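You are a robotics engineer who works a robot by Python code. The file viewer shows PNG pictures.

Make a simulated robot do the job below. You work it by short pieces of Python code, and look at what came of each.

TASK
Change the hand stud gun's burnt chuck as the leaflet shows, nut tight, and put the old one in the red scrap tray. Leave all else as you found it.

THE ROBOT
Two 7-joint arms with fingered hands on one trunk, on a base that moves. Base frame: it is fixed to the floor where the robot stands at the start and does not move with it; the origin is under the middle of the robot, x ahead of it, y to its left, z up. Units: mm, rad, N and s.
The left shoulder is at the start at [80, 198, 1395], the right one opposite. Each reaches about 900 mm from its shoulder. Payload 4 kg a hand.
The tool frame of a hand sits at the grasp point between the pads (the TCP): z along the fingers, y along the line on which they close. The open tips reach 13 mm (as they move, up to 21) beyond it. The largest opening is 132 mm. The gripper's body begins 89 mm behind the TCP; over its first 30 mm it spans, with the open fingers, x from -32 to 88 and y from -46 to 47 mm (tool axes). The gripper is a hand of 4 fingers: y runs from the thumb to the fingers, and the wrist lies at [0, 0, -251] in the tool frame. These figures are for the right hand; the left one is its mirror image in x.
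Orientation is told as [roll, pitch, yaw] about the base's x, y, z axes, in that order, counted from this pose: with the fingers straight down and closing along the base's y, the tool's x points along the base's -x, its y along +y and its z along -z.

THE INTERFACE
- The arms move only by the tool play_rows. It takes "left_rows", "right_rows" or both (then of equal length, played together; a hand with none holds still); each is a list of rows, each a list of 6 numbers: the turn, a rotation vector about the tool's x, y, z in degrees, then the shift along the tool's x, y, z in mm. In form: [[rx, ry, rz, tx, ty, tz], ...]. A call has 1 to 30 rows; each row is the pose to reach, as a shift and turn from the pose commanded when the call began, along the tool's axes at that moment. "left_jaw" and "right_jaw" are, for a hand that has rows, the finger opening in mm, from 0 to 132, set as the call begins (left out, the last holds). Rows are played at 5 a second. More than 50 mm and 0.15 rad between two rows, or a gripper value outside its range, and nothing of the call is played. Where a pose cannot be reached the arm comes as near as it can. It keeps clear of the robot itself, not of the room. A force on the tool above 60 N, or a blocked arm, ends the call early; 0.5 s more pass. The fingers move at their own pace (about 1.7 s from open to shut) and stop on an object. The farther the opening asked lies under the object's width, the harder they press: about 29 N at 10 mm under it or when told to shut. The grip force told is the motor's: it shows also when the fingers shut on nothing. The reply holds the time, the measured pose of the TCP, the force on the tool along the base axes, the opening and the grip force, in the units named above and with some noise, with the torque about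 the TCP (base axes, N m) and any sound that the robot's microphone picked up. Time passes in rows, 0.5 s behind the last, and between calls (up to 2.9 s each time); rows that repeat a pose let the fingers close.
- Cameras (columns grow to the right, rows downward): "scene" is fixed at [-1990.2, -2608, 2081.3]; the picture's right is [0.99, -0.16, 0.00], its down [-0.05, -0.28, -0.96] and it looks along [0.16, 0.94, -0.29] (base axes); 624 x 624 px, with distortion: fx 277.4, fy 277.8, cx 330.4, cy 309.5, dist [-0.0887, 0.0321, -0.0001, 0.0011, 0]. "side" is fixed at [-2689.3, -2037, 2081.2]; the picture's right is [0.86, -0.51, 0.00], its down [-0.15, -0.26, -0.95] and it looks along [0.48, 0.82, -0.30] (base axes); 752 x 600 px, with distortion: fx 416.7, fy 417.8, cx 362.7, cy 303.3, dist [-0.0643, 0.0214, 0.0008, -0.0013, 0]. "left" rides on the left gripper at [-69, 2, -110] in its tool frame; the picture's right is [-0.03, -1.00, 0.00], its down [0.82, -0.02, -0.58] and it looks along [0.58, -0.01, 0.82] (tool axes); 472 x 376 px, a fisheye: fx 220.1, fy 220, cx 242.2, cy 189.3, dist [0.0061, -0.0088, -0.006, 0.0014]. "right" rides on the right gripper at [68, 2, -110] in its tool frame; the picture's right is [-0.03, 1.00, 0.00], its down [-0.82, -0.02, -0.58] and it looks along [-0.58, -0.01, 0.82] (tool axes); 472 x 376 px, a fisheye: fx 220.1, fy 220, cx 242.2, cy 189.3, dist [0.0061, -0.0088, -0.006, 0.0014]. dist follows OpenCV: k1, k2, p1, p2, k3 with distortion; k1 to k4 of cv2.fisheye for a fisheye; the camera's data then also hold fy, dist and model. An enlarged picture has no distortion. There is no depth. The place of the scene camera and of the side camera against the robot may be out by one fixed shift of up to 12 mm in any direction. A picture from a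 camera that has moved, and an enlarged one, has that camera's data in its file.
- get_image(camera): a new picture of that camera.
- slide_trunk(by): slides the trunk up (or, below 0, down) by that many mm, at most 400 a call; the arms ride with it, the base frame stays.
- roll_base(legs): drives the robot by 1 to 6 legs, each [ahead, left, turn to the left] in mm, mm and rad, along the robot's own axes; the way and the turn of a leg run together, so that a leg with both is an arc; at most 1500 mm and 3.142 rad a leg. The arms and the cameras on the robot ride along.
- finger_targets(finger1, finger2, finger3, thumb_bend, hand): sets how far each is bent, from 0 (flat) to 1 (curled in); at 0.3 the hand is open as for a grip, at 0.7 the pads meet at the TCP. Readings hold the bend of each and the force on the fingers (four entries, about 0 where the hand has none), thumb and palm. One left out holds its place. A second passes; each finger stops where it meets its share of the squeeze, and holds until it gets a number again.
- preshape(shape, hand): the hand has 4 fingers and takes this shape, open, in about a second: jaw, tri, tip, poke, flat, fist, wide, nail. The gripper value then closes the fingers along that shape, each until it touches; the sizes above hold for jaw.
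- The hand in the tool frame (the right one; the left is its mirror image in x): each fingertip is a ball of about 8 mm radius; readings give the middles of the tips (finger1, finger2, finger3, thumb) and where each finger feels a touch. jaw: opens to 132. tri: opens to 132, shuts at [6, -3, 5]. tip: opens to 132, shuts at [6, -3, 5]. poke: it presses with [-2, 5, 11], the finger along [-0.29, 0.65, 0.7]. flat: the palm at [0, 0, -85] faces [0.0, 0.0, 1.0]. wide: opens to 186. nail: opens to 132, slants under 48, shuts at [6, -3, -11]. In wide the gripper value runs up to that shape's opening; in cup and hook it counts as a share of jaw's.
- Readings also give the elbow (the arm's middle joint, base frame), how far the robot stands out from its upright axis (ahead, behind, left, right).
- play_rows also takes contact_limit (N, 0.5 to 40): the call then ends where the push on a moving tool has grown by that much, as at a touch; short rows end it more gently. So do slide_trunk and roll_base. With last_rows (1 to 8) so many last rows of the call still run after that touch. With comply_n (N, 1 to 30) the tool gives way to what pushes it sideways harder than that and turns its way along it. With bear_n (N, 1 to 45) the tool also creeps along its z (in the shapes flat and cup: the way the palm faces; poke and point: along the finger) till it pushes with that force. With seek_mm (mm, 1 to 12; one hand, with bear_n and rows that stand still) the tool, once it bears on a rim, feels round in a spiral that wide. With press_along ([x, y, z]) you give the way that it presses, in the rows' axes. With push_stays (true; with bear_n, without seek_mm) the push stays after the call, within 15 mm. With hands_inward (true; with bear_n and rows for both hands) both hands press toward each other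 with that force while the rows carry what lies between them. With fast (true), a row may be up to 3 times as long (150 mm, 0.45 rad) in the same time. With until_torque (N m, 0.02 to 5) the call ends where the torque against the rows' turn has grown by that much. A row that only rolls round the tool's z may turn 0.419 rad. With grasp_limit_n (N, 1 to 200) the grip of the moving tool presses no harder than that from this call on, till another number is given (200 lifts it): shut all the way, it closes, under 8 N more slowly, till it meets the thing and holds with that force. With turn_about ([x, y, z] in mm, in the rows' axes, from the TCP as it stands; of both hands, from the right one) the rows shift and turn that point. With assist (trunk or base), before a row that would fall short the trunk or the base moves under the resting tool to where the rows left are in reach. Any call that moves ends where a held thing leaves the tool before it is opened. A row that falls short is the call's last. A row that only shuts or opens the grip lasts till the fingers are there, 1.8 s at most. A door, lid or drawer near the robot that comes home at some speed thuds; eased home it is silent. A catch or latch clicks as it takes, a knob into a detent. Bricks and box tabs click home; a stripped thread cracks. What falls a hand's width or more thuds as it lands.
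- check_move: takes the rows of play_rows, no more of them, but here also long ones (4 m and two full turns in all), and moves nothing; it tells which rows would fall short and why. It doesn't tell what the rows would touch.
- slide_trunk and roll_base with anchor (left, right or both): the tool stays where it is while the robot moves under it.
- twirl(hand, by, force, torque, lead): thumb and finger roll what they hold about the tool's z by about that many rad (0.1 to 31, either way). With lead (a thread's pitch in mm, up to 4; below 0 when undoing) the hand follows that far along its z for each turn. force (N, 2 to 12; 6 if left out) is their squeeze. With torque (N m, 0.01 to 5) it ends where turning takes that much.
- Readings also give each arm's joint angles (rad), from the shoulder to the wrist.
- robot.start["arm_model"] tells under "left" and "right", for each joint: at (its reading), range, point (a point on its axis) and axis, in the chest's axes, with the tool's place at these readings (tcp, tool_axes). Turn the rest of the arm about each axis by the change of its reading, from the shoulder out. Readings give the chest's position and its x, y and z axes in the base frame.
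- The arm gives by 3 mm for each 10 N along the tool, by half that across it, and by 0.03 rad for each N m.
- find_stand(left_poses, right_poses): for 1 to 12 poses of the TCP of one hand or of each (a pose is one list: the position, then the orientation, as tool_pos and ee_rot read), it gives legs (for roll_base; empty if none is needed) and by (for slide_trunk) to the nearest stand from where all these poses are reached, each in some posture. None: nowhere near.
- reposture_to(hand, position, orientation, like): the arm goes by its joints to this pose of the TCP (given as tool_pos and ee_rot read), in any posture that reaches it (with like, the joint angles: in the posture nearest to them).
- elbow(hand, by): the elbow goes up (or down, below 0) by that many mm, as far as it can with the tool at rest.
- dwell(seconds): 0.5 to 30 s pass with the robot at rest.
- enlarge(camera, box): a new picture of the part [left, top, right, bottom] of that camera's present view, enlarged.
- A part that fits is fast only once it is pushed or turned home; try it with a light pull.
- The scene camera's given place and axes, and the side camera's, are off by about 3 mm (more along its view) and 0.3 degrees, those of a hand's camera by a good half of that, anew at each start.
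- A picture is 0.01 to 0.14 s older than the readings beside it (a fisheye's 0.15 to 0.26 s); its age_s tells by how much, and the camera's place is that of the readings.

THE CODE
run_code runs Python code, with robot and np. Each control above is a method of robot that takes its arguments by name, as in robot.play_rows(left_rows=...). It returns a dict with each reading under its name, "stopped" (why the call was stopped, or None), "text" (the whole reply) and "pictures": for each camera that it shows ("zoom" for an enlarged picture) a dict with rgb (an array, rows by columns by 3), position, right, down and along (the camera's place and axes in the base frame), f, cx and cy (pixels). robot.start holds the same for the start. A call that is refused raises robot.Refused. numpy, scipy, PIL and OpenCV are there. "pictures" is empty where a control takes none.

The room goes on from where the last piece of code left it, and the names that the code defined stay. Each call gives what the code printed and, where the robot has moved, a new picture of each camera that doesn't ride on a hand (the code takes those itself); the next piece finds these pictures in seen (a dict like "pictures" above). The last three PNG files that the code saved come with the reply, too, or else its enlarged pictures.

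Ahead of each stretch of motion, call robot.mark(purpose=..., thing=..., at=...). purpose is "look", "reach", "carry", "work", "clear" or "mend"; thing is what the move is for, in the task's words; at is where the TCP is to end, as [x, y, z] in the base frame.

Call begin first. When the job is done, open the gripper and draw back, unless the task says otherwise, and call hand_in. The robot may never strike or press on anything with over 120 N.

Request:
begin()

```text
The code runs in /workdir/runs/start0.
clock: 0.0
left_tool_pos: [387.7, 27.8, 987.4]
left_ee_rot: [-0.002, 0.002, 0.0]
left_ft_force: [-0.2, 0.2, 0.2]
left_moment: [0.0, 0.0, -0.01]
left_opening: 131.9
left_grip_force: 0.0
left_shape: jaw
left_bend: [0.3, 0.3, 0.3, 0.3]
left_finger forces: [0.1, 0.0, 0.0, 0.1, 0.0, 0.0]
left_fingertips: [[-18.4, 73.4, 5.6], [18.0, 74.2, 4.7], [17.6, -73.4, 5.5], [-18.0, -73.6, 4.3]]
left_joint angles: [-0.506, -0.417, 1.073, 1.393, 1.887, 2.817, -2.32]
left_elbow: [132.8, 166.4, 1132.5]
right_tool_pos: [346.7, -302.1, 987.4]
right_ee_rot: [0.001, 0.0, -0.002]
right_ft_force: [0.2, -0.2, -0.1]
right_moment: [-0.03, 0.0, -0.05]
right_opening: 131.9
right_grip_force: 0.0
right_shape: jaw
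right_bend: [0.3, 0.3, 0.3, 0.3]
right_finger forces: [0.0, 0.0, 0.0, 0.1, 0.1, 0.1]
right_fingertips: [[18.7, 73.8, 5.1], [-18.2, 74.7, 4.6], [-17.8, -74.3, 5.5], [18.7, -73.8, 4.9]]
right_joint angles: [0.372, -0.723, 1.183, 1.574, 1.934, 2.766, -0.01]
right_elbow: [74.1, -192.4, 1133.7]
trunk travel left (down, up): [-804.0, 36.0]
robot x, y, heading: [0.6, -4.2, -0.002]
stands out: [483.0, 275.0, 308.0, 384.0]
chest position: [1.0, -1.0, 1394.7]
chest axes: [[1.0, 0.0, -0.0011], [0.0, 1.0, 0.0005], [0.0011, -0.0005, 1.0]]
at 0 s; pictures: scene, side
```

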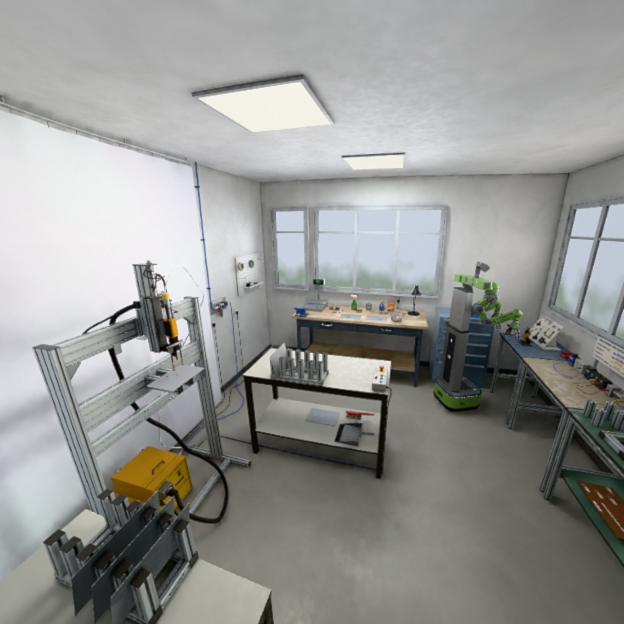

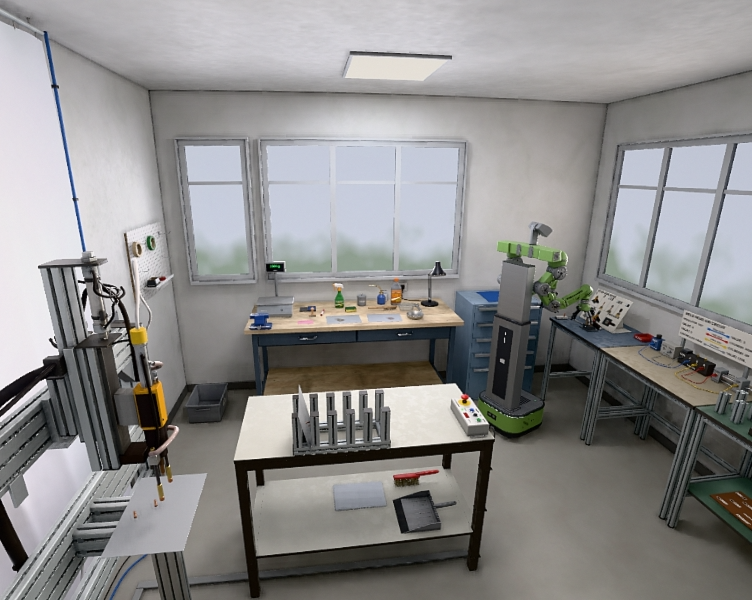

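```python
from PIL import Image
import cv2, json
def save(p,name,scale=1):
    im=Image.fromarray(p['rgb'])
    if scale!=1: im=im.resize((int(im.width*scale),int(im.height*scale)),Image.LANCZOS)
    im.save(name)
r=robot.enlarge(camera='side',box=[530,260,690,390]); print(r['text']); save(r['pictures']['zoom'],'a.png')
l=robot.get_image(camera='left'); save(l['pictures']['left'],'b.png',2)
rr=robot.get_image(camera='right'); save(rr['pictures']['right'],'c.png',2)
print(l['text'])
print({k:v for k,v in l['pictures']['left'].items() if k!='rgb'})
print({k:v for k,v in r['pictures']['zoom'].items() if k!='rgb'})
print(robot.start.keys())
print(robot.start['arm_model'])
```

```text
4.40 times; it has an f, cx and cy of its own
taken
{'position': array([ 456.2,   28.7, 1096.9]), 'right': array([ 0.0255, -0.9997, -0.0017]), 'down': array([-0.8148, -0.0217,  0.5794]), 'along': array([-0.5792, -0.0134, -0.8151]), 'f': 220.1, 'cx': 242.2, 'cy': 189.3, 'fy': 220.0, 'dist': array([ 0.0061, -0.0088, -0.006 ,  0.0014]), 'model': 'fisheye', 'age_s': 0.236}
{'position': array([-2689.3, -2037. ,  2081.2]), 'right': array([ 0.8618, -0.5073,  0.    ]), 'down': array([-0.151 , -0.2565, -0.9547]), 'along': array([ 0.4843,  0.8227, -0.2976]), 'f': 1833.6, 'cx': -745.1, 'cy': 201.5, 'age_s': 0.044}
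dict_keys(['stopped', 'text', 'clock', 'left_tool_pos', 'left_ee_rot', 'left_ft_force', 'left_moment', 'left_opening', 'left_grip_force', 'left_shape', 'left_bend', 'left_finger forces', 'left_fingertips', 'left_joint angles', 'left_elbow', 'right_tool_pos', 'right_ee_rot', 'right_ft_force', 'right_moment', 'right_opening', 'right_grip_force', 'right_shape', 'right_bend', 'right_finger forces', 'right_fingertips', 'right_joint angles', 'right_elbow', 'trunk travel left (down, up)', 'robot x, y, heading', 'stands out', 'chest position', 'chest axes', 'pictures', 'arm_model'])
{'left': {'at': [-0.50562, -0.41678, 1.0732, 1.39312, 1.8867, 2.81749, -2.32007], 'range': [[-1.8675, 1.8675], [-1.15192, 2.16421], [-0.45379, 1.65806], [0.03491, 2.56563], [-2.86234, 2.86234], [-2.86234, 2.86234], [-3.00197, 3.00197]], 'point': [[78.3, 198.3, 100.2], [78.4, 198.2, 0.1], [19.1, 231.1, -153.5], [133.9, 167.6, -264.4], [224.2, 117.6, -251.3], [385.2, 28.4, -155.5], [385.3, 28.4, -225.5]], 'axis': [[-0.0011, 0.0005, 1.0], [-0.4843, -0.8749, -0.0001], [-0.4843, -0.8749, -0.0001], [-0.4843, -0.8749, -0.0001], [-0.776, 0.4297, -0.4617], [-0.5903, 0.6343, 0.4992], [-0.0011, 0.0005, 1.0]], 'slides': [False, False, False, False, False, False, False], 'tcp': [385.5, 28.3, -406.9], 'tool_axes': [[-1.0, 0.0, -0.0011], [-0.0001, 1.0, -0.0005], [0.0011, -0.0005, -1.0]]}, 'right': {'at': [0.37228, -0.72239, 1.18264, 1.57516, 1.9333, 2.76687, -0.00995], 'range': [[-1.8675, 1.8675], [-1.15192, 2.16421], [-0.45379, 1.65806], [0.03491, 2.56563], [-2.86234, 2.86234], [-2.86234, 2.86234], [-3.00197, 3.00197]], 'point': [[78.3, -196.8, 100.4], [78.4, -196.8, 0.3], [-24.9, -156.5, -125.8], [74.8, -195.4, -260.1], [171.2, -233.0, -248.5], [343.8, -300.5, -155.3], [344.0, -300.5, -225.3]], 'axis': [[0.0011,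 -0.0005, -1.0], [-0.3638, -0.9315, 0.0001], [-0.3638, -0.9315, 0.0001], [-0.3638, -0.9315, 0.0001], [0.8323, -0.325, 0.4491], [0.8667, -0.0088, -0.4988], [0.0016, -0.0005, -1.0]], 'slides': [False, False, False, False, False, False, False], 'tcp': [344.2, -300.6, -406.6], 'tool_axes': [[-1.0, 0.0, -0.0016], [0.0, 1.0, -0.0004], [0.0016, -0.0005, -1.0]]}}
at 0 s; pictures: a.png, b.png, c.png
```

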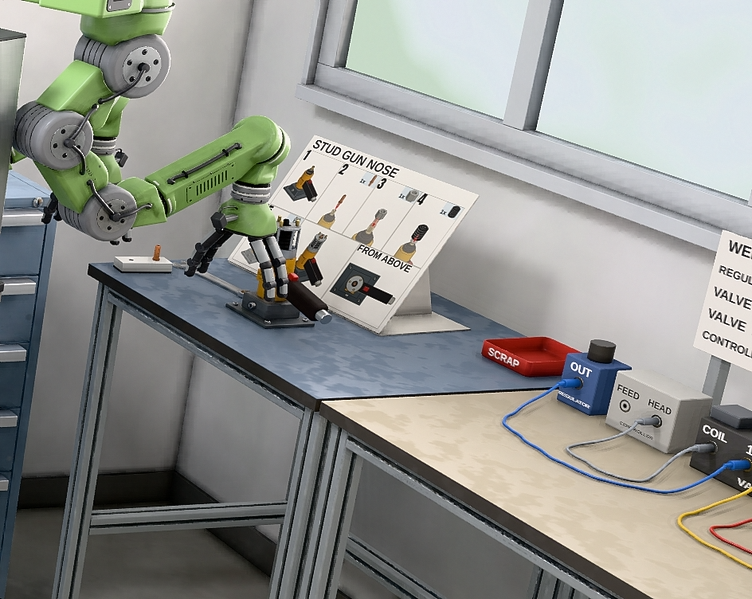

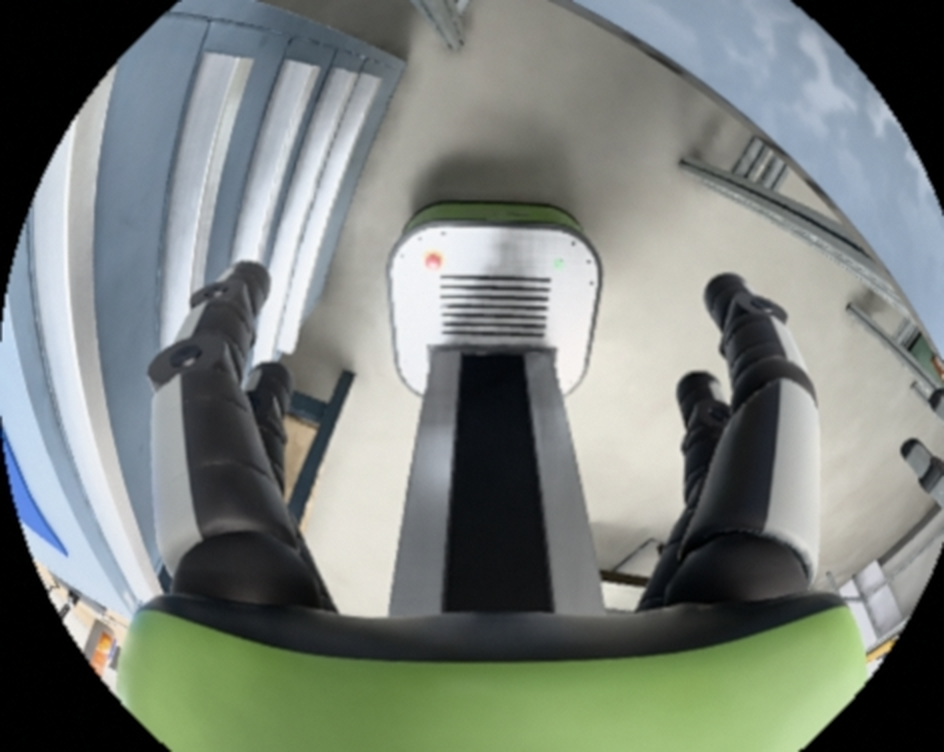

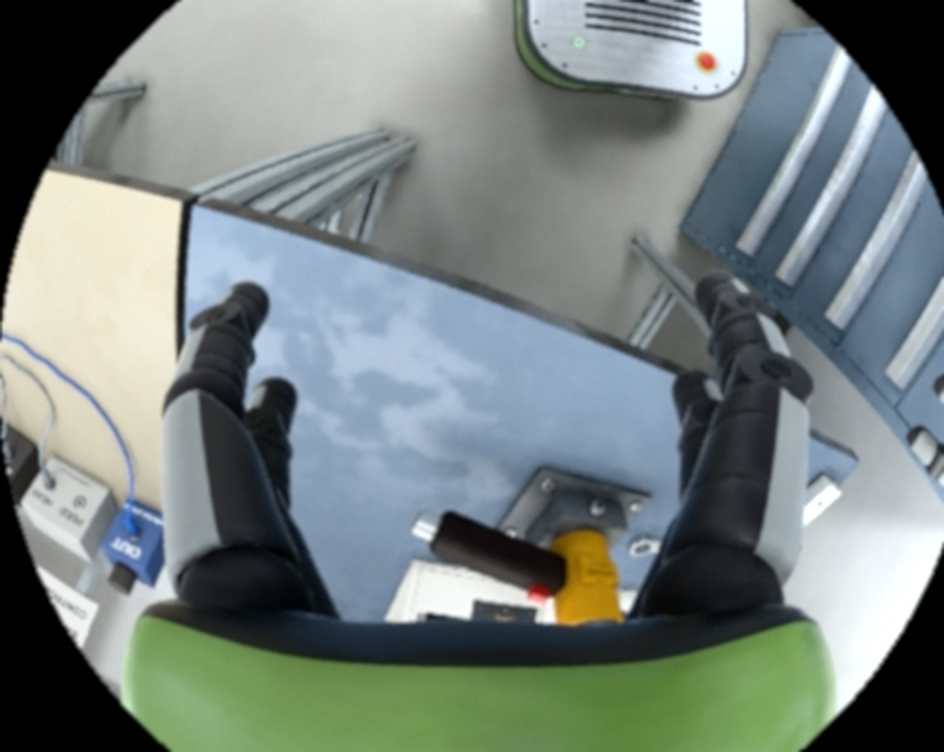

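```python
r=robot.enlarge(camera='side',box=[578,284,638,336]); save(r['pictures']['zoom'],'a.png',1.5)
r=robot.enlarge(camera='scene',box=[505,305,575,365]); save(r['pictures']['zoom'],'b.png',1.5)
r=robot.enlarge(camera='side',box=[548,294,608,339]); save(r['pictures']['zoom'],'c.png',1.5)
```

```text
at 0 s; pictures: a.png, b.png, c.png
```

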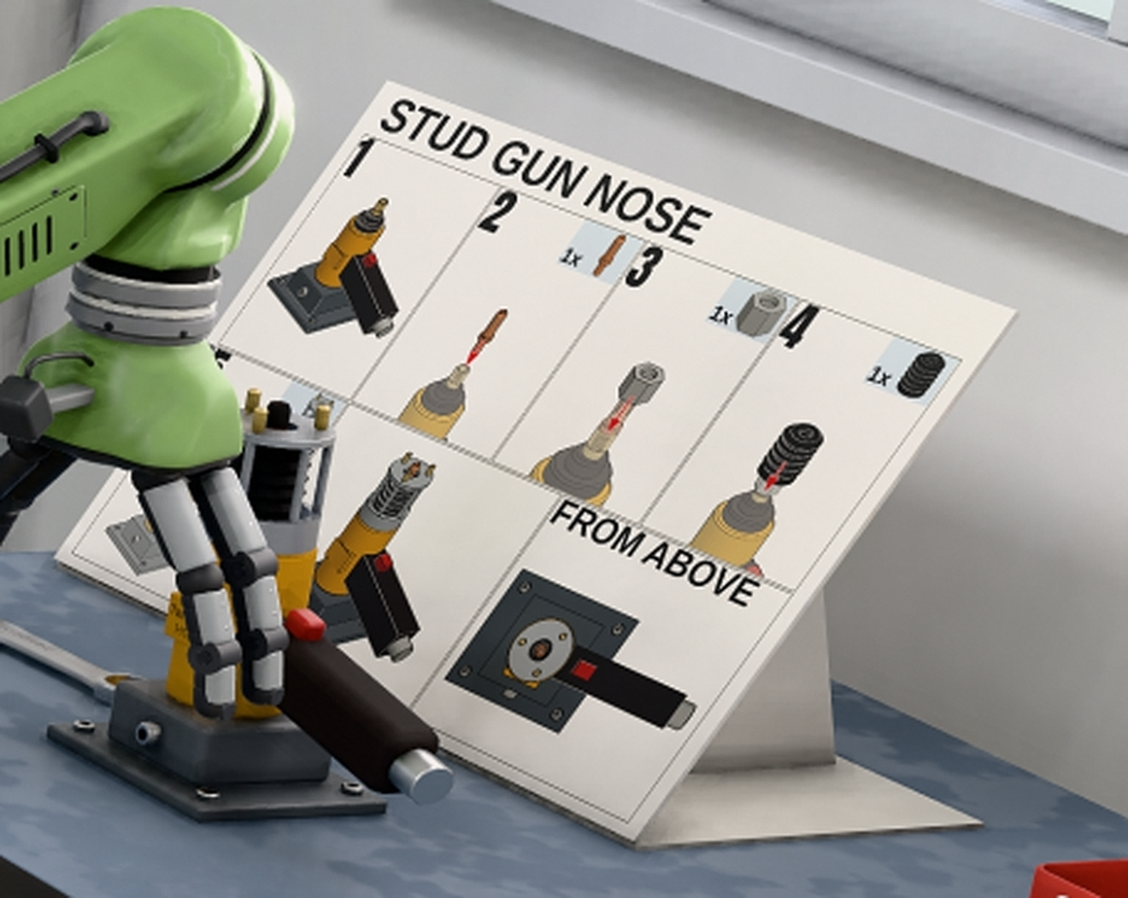

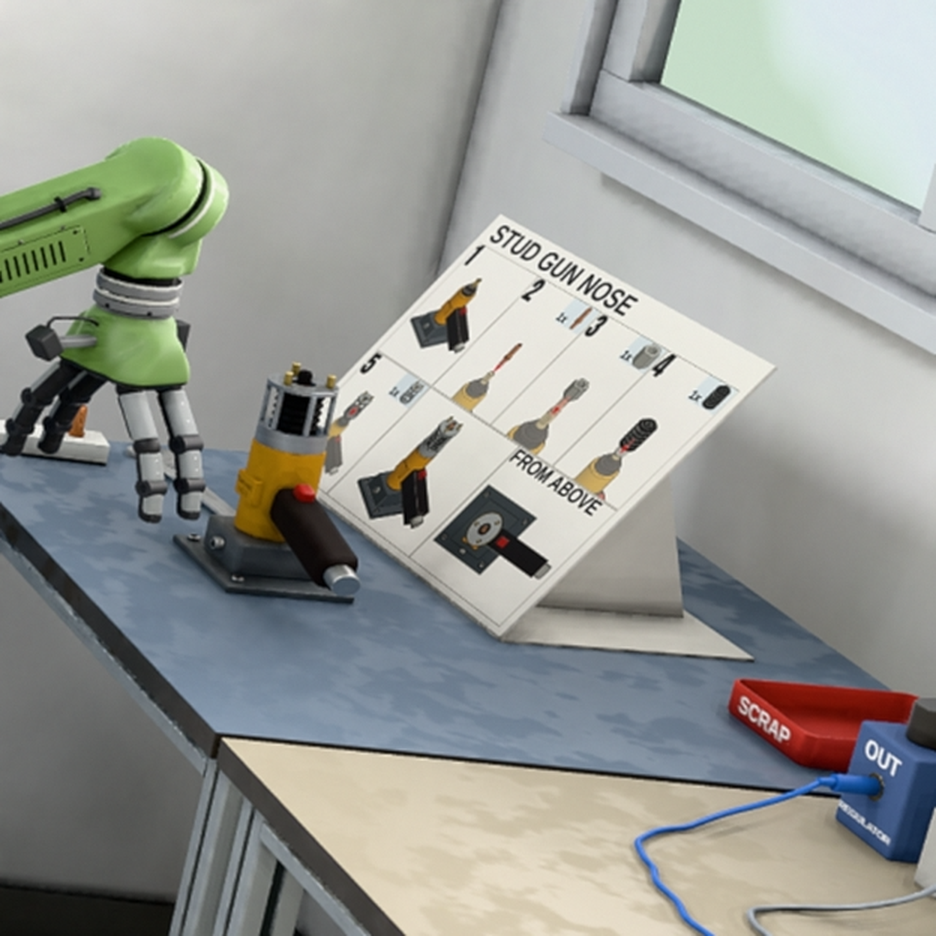

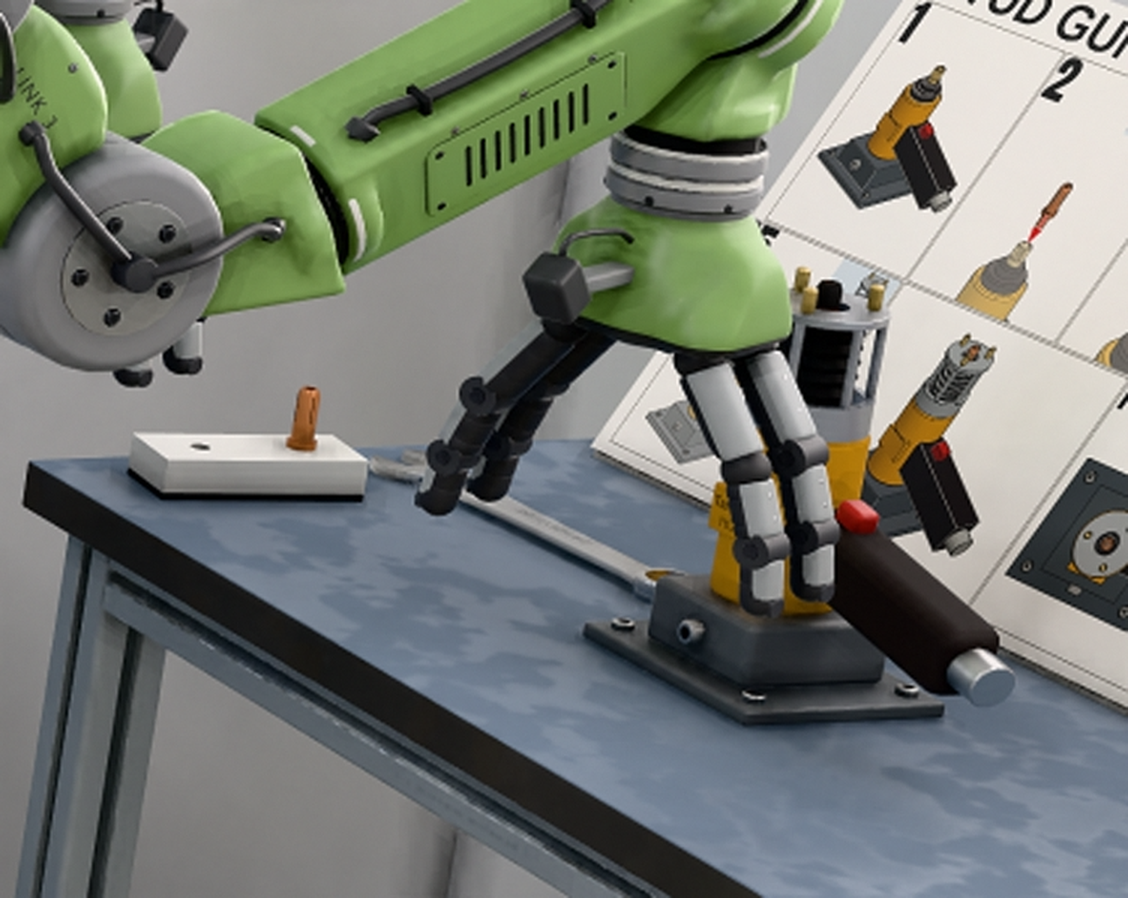

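```python
r=robot.enlarge(camera='side',box=[584,300,608,332]); save(r['pictures']['zoom'],'a.png',1.5)
r=robot.enlarge(camera='scene',box=[516,325,540,353]); save(r['pictures']['zoom'],'b.png',1.5)
r=robot.enlarge(camera='side',box=[590,288,634,332]); save(r['pictures']['zoom'],'c.png',1.8)
```

```text
at 0 s; pictures: a.png, b.png, c.png
```

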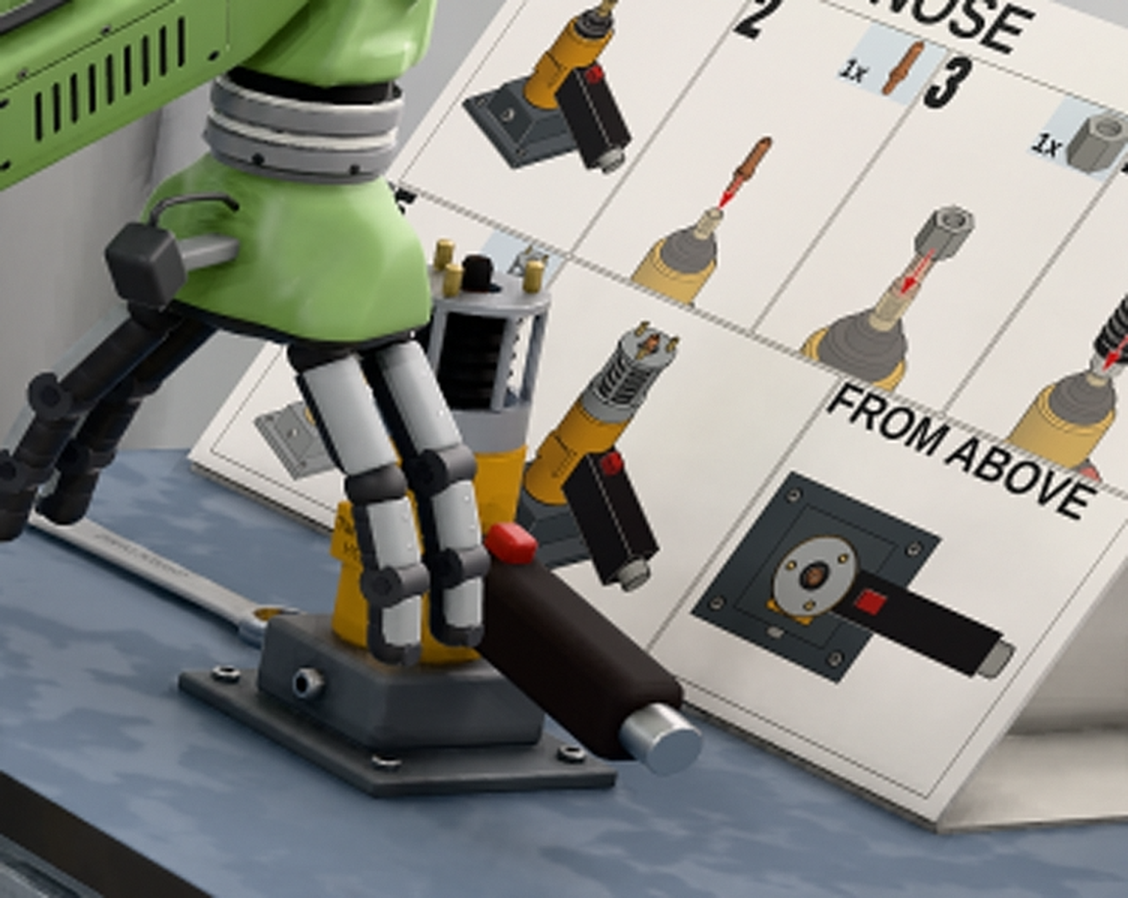

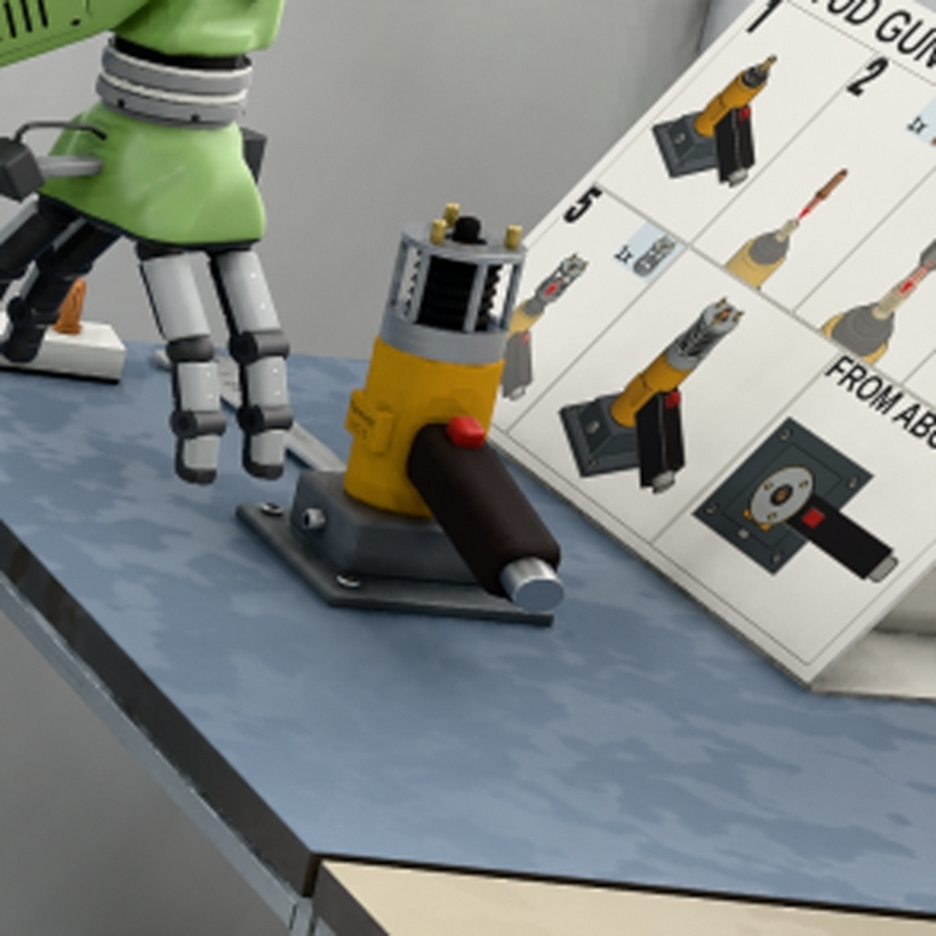

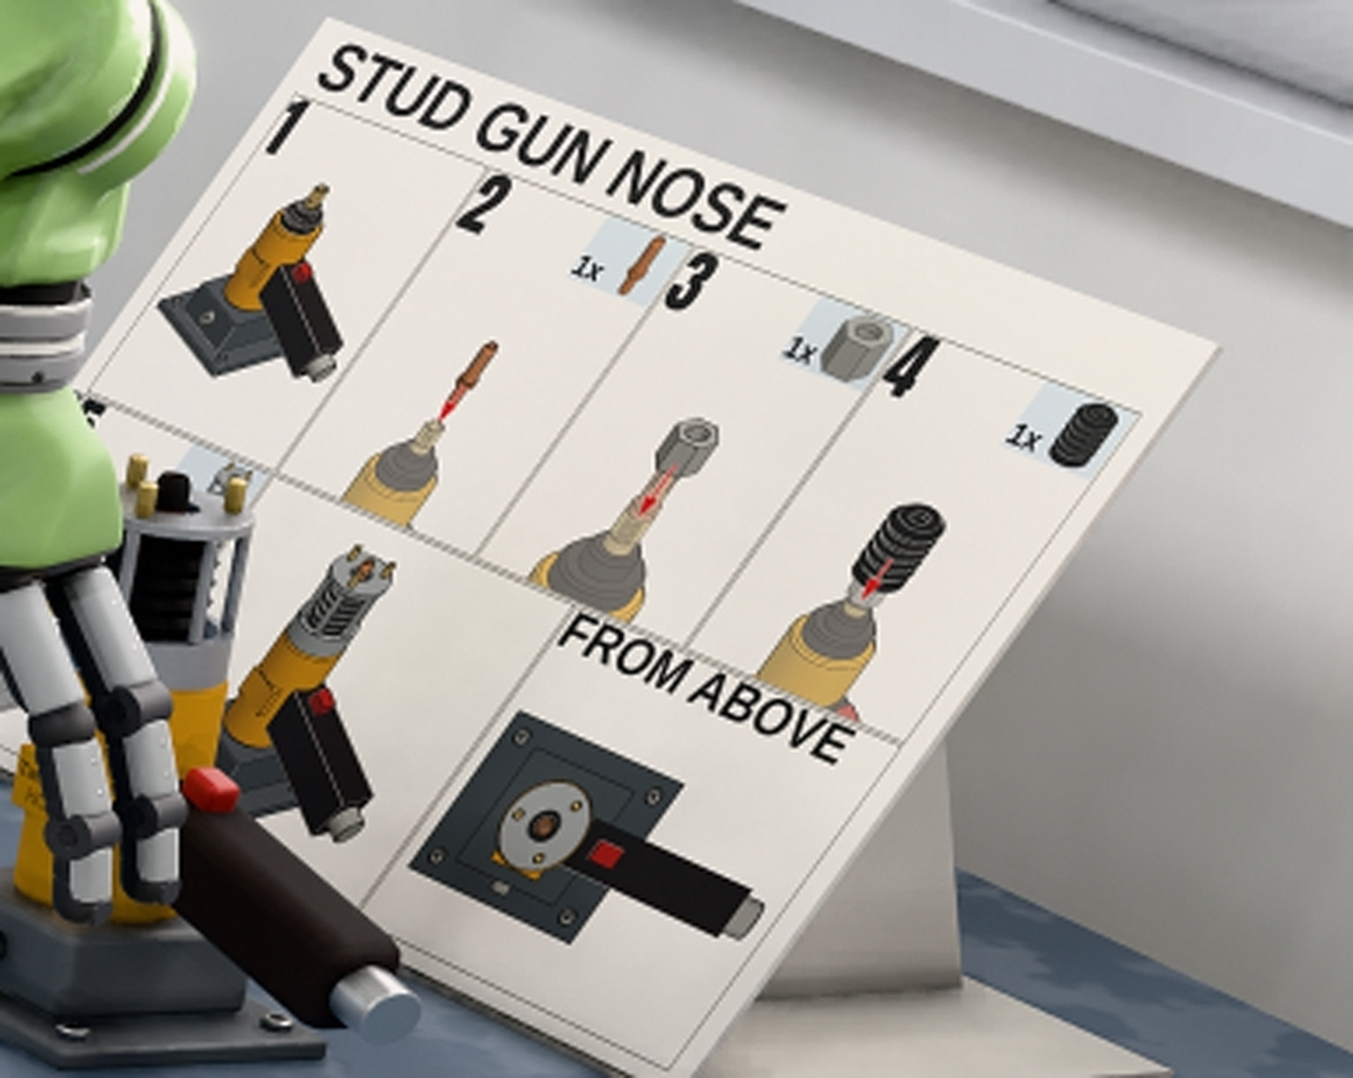

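```python
from scipy.spatial.transform import Rotation as Rot
from scipy.optimize import least_squares
from PIL import ImageDraw
np.set_printoptions(precision=2,suppress=True,linewidth=160)
def camR(p):
    M=np.array([p['right'],p['down'],p['along']],float)
    u,s,vt=np.linalg.svd(M); return u@vt
def proj(p,X):
    X=np.atleast_2d(np.array(X,float)); c=(X-np.array(p['position']))@camR(p).T
    fx=p['f']; fy=p.get('fy',fx)
    if p.get('model')=='fisheye':
        r=np.hypot(c[:,0],c[:,1]); th=np.arctan2(r,c[:,2]); k=p['dist']
        td=th*(1+k[0]*th**2+k[1]*th**4+k[2]*th**6+k[3]*th**8)
        s=td/np.maximum(r,1e-9); x=c[:,0]*s; y=c[:,1]*s
    else:
        x=c[:,0]/c[:,2]; y=c[:,1]/c[:,2]
        if 'dist' in p and p['dist'] is not None:
            k1,k2,p1,p2,k3=p['dist']; r2=x*x+y*y; f=1+k1*r2+k2*r2**2+k3*r2**3
            x,y=x*f+2*p1*x*y+p2*(r2+2*x*x), y*f+p1*(r2+2*y*y)+2*p2*x*y
    return np.stack([fx*x+p['cx'],fy*y+p['cy']],1)
def ray(p,uv):
    fx=p['f']; fy=p.get('fy',fx); x=(uv[0]-p['cx'])/fx; y=(uv[1]-p['cy'])/fy
    if p.get('model')=='fisheye':
        td=np.hypot(x,y); th=td; k=p['dist']
        for i in range(30): th=td/(1+k[0]*th**2+k[1]*th**4+k[2]*th**6+k[3]*th**8)
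        d=np.array([x/max(td,1e-9)*np.sin(th),y/max(td,1e-9)*np.sin(th),np.cos(th)])
    else:
        if 'dist' in p and p['dist'] is not None:
            q=cv2.undistortPoints(np.array([[[x,y]]],float),np.eye(3),np.array(p['dist'],float))[0,0]; x,y=q
        d=np.array([x,y,1.]); d/=np.linalg.norm(d)
    return np.array(p['position'],float), camR(p).T@d
def onz(p,uv,z):
    o,d=ray(p,uv); return o+d*(z-o[2])/d[2]
def tri(obs):
    A=np.zeros((3,3)); b=np.zeros(3); rs=[ray(p,uv) for p,uv in obs]
    for o,d in rs:
        M=np.eye(3)-np.outer(d,d); A+=M; b+=M@o
    X=np.linalg.solve(A,b)
    return X,[round(float(np.linalg.norm(np.cross(X-o,d))),1) for o,d in rs]
def gridsave(p,name,scale=2,box=None,step=50,pts=None):
    im=Image.fromarray(p['rgb'])
    if box is None: box=[0,0,im.width,im.height]
    im=im.crop(box); im=im.resize((int(im.width*scale),int(im.height*scale)),Image.BICUBIC)
    d=ImageDraw.Draw(im)
    if step:
        for u in range((box[0]//step+1)*step,box[2],step):
            x=(u+.5-box[0])*scale; d.line([x,0,x,8],fill=(255,0,255)); d.text((x+2,8),str(u),fill=(255,0,255))
            for v in range((box[1]//step+1)*step,box[3],step):
                y=(v+.5-box[1])*scale; d.line([x-2,y,x+2,y],fill=(255,0,255)); d.line([x,y-2,x,y+2],fill=(255,0,255))
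        for v in range((box[1]//step+1)*step,box[3],step):
            y=(v+.5-box[1])*scale; d.line([0,y,8,y],fill=(255,0,255)); d.text((10,y-4),str(v),fill=(255,0,255))
    if pts is not None:
        for u,v in pts:
            x=(u+.5-box[0])*scale; y=(v+.5-box[1])*scale; d.ellipse([x-1.5,y-1.5,x+1.5,y+1.5],fill=(0,255,0))
    im.save(name)
S0=robot.enlarge(camera='side',box=[545,265,670,365])['pictures']['zoom']
C0=robot.enlarge(camera='scene',box=[485,285,589,389])['pictures']['zoom']
R0=robot.get_image(camera='right')['pictures']['right']
R0z=robot.enlarge(camera='right',box=[190,200,350,328])['pictures']['zoom']
gridsave(S0,'a.png',2); gridsave(C0,'b.png',2); gridsave(R0z,'c.png',2.5)
for p in (S0,C0,R0z): print({k:v for k,v in p.items() if k!='rgb'},p['rgb'].shape)
```

```text
{'position': array([-2689.3, -2037. ,  2081.2]), 'right': array([ 0.86, -0.51,  0.  ]), 'down': array([-0.15, -0.26, -0.95]), 'along': array([ 0.48,  0.82, -0.3 ]), 'f': 2351.4, 'cx': -1043.0, 'cy': 232.3, 'age_s': 0.044} (599, 752, 3)
{'position': array([-1990.2, -2608. ,  2081.3]), 'right': array([ 0.99, -0.16,  0.  ]), 'down': array([-0.05, -0.28, -0.96]), 'along': array([ 0.16,  0.94, -0.29]), 'f': 1502.4, 'cx': -857.9, 'cy': 154.1, 'age_s': 0.026} (624, 624, 3)
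{'position': array([ 279.1, -299.7, 1094.4]), 'right': array([0.03, 1.  , 0.  ]), 'down': array([ 0.82, -0.02,  0.58]), 'along': array([ 0.58, -0.01, -0.82]), 'f': 517.6, 'cx': 145.4, 'cy': 13.1, 'age_s': 0.246} (472, 472, 3)
at 0 s; pictures: a.png, b.png, c.png
```

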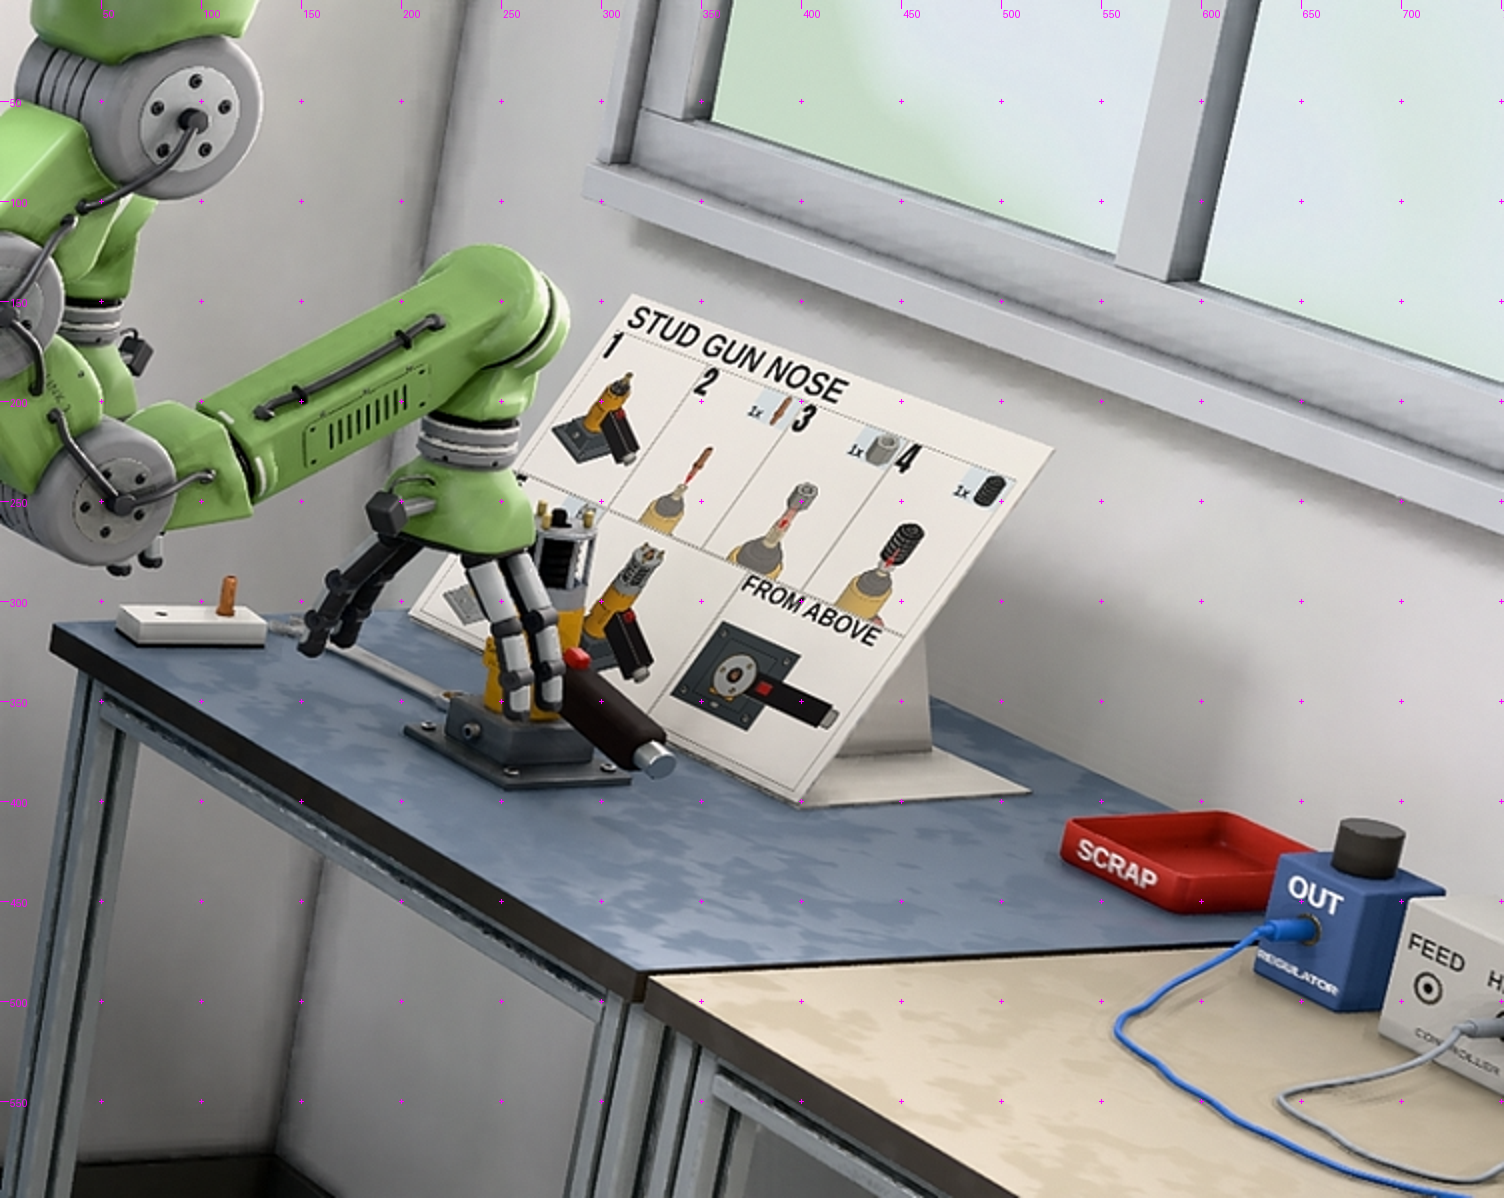

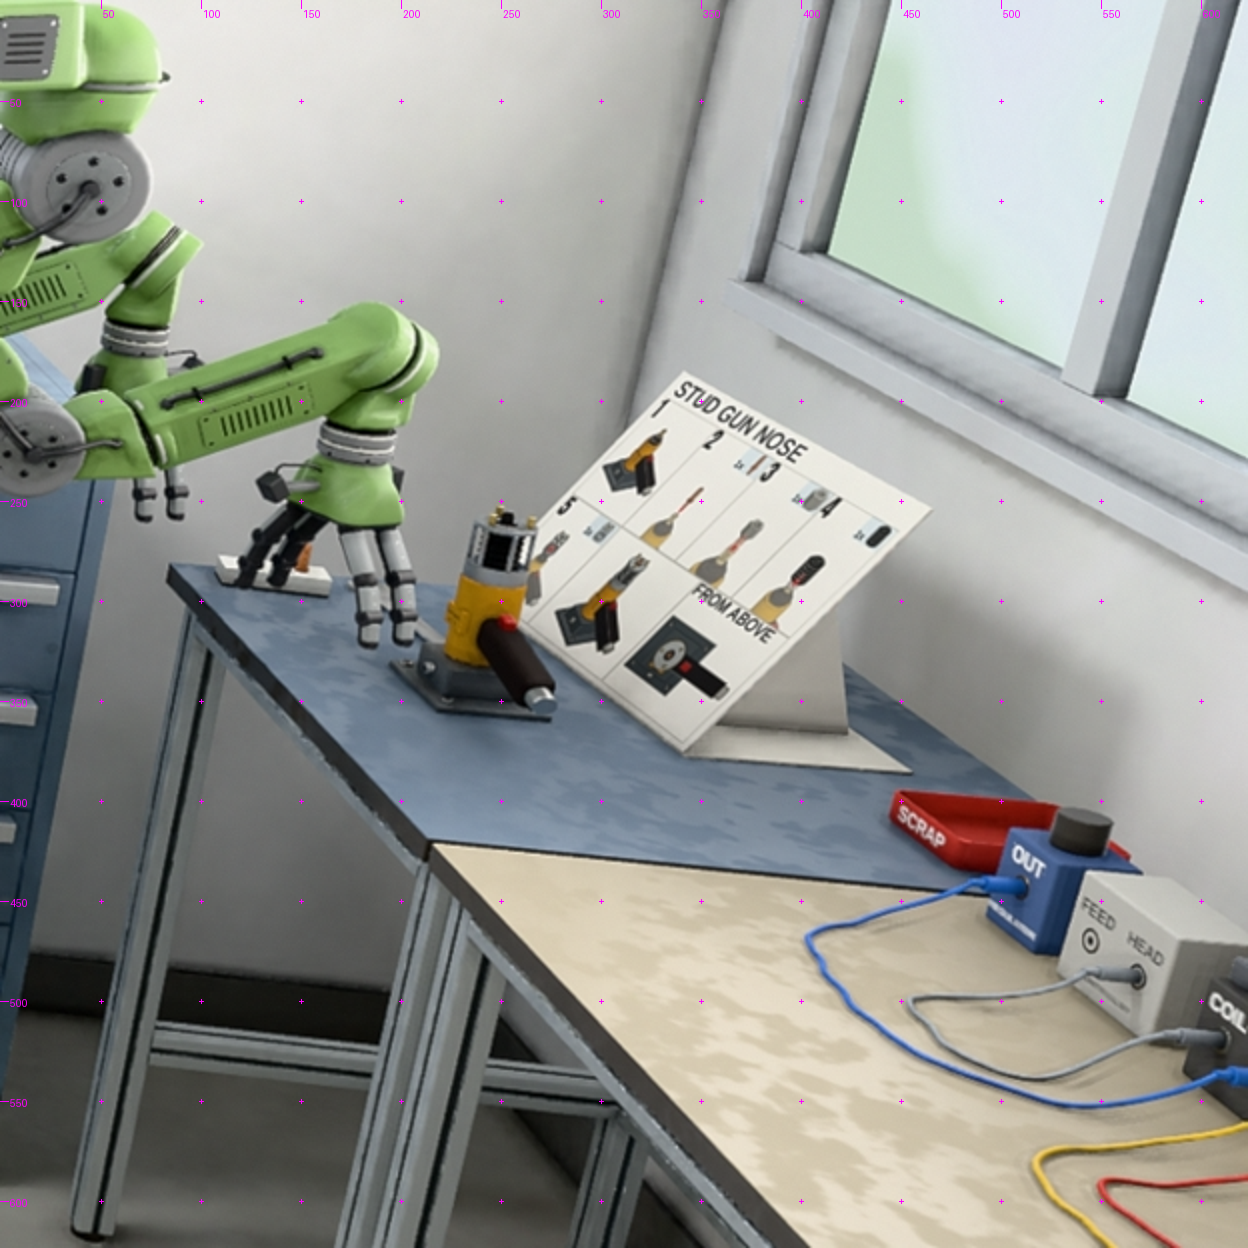

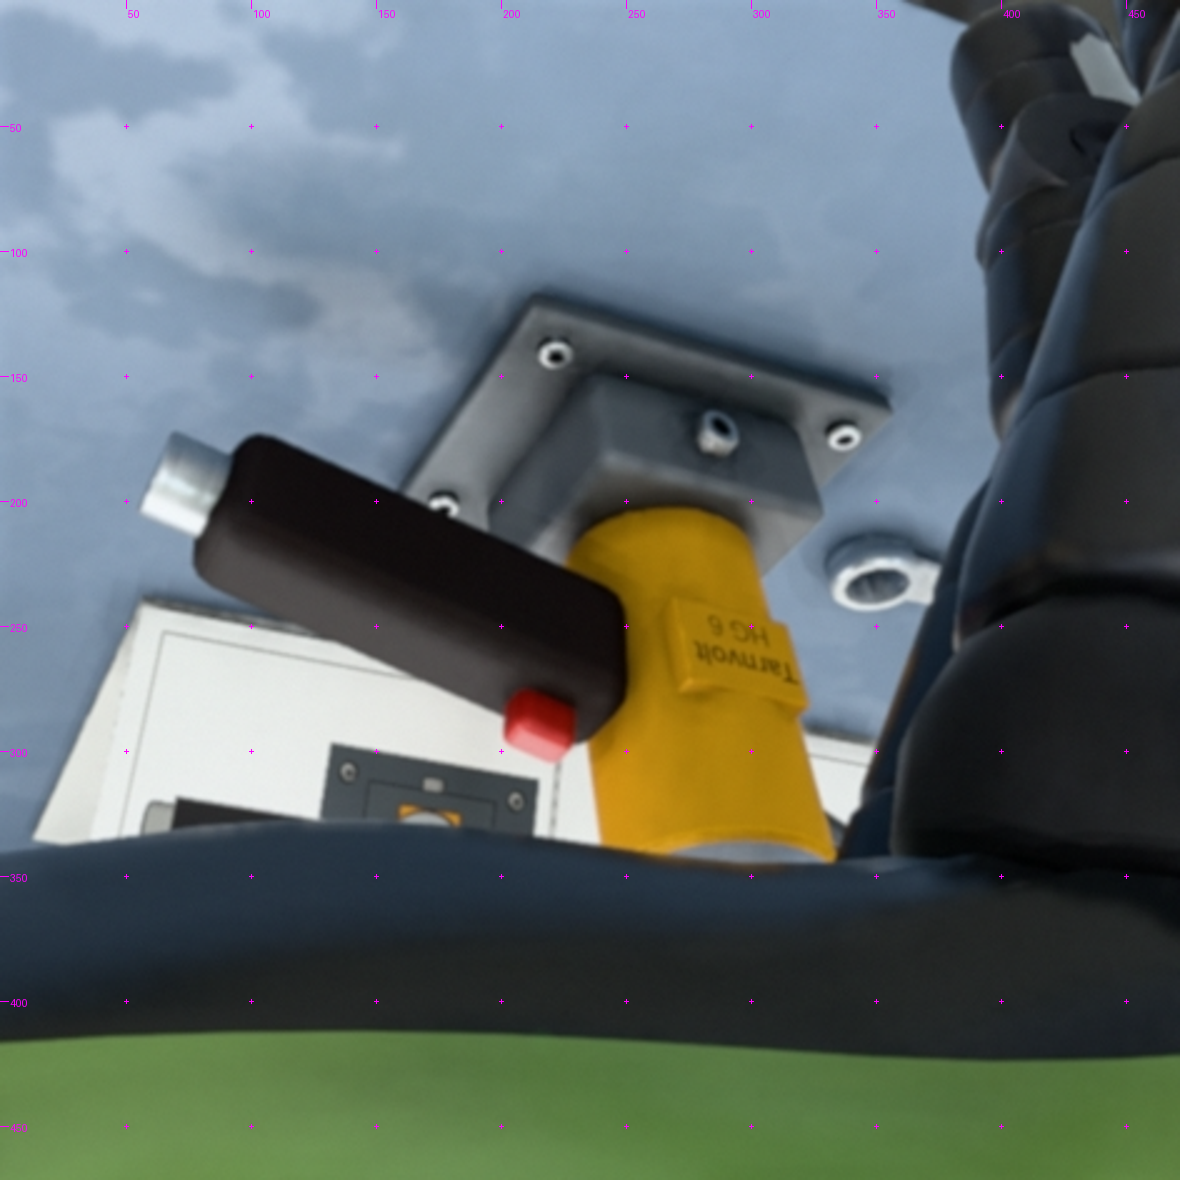

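```python
RD=np.diag([-1.,1,-1])
def toolR(rpy): return Rot.from_euler('xyz',rpy).as_matrix()@RD
st=robot.start
tips=[]
for h in ('right','left'):
    R=toolR(st[h+'_ee_rot']); tips+= [np.array(st[h+'_tool_pos'])+R@np.array(t) for t in st[h+'_fingertips']]
tips=np.array(tips)
print(proj(S0,tips)*2, proj(C0,tips)*2)
def S(u,v): return (S0,(u/2-.5,v/2-.5))
def C(u,v): return (C0,(u/2-.5,v/2-.5))
def Z(u,v): return (R0z,(u/2.5-.5,v/2.5-.5))
for n,o in dict(bolt_fr=[S(511,772),C(444,702),Z(555,354)],bolt_fl=[S(428,726),C(409,664),Z(843,437)],side=[S(471,732),C(428,666),Z(717,430)],
   btn=[S(577,656),C(507,622),Z(538,738)],
   leafBR=[S(799,805),C(683,755),Z(143,603)],
   chucktop=[S(560,510),C(508,513)],leafTL=[S(631,294),C(684,371)],leafTR=[S(1056,449),C(934,509)],
   tableFL=[S(52,624),C(169,564)],tableFR=[S(640,971),C(432,843)],trayFL=[S(1066,820),C(895,793)],
   newchuck=[S(230,578),C(307,541)]).items():
    print(n,tri(o),tri(o[:2]))
```

```text
[[329.34 650.52]
 [360.65 640.54]
 [566.37 705.64]
 [533.67 714.11]
 [ -9.93 509.18]
 [-41.76 515.15]
 [132.67 569.15]
 [163.73 559.95]] [[238.54 582.79]
 [271.49 579.69]
 [396.85 640.11]
 [361.91 641.78]
 [ 65.65 466.07]
 [ 35.09 466.83]
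 [137.16 515.03]
 [168.16 512.1 ]]
bolt_fr (array([ 558.8 , -249.56,  852.37]), [9.3, 5.3, 4.3]) (array([ 605.88, -213.13,  831.89]), [1.4, 1.4])
bolt_fl (array([ 604.83, -158.65,  849.12]), [10.6, 5.8, 5.7]) (array([ 659.25, -115.33,  827.03]), [0.9, 0.9])
side (array([ 577.31, -205.38,  867.13]), [9.4, 6.6, 4.4]) (array([ 629.52, -165.08,  846.07]), [1.2, 1.2])
btn (array([ 594.66, -262.38,  939.67]), [9.5, 6.2, 3.8]) (array([ 647.46, -222.97,  919.06]), [0.6, 0.6])
leafBR (array([ 690.68, -382.87,  846.19]), [8.5, 6.7, 2.5]) (array([ 744.4 , -347.1 ,  824.36]), [0.7, 0.7])
chucktop (array([ 663.31, -183.29, 1018.69]), [0.0, 0.0]) (array([ 663.31, -183.29, 1018.69]), [0.0, 0.0])
leafTL (array([1045.7 ,    2.1 , 1088.06]), [0.8, 0.8]) (array([1045.7 ,    2.1 , 1088.06]), [0.8, 0.8])
leafTR (array([ 889.47, -400.75, 1088.89]), [0.8, 0.8]) (array([ 889.47, -400.75, 1088.89]), [0.8, 0.8])
tableFL (array([646.38, 198.24, 817.  ]), [0.9, 0.9]) (array([646.38, 198.24, 817.  ]), [0.9, 0.9])
tableFR (array([ 364.67, -455.07,  816.03]), [1.7, 1.7]) (array([ 364.67, -455.07,  816.03]), [1.7, 1.7])
trayFL (array([ 812.52, -491.88,  848.1 ]), [0.9, 0.9]) (array([ 812.52, -491.88,  848.1 ]), [0.9, 0.9])
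newchuck (array([723.96, 101.39, 874.31]), [1.8, 1.8]) (array([723.96, 101.39, 874.31]), [1.8, 1.8])
at 0 s; pictures: none, as the robot has not moved
```

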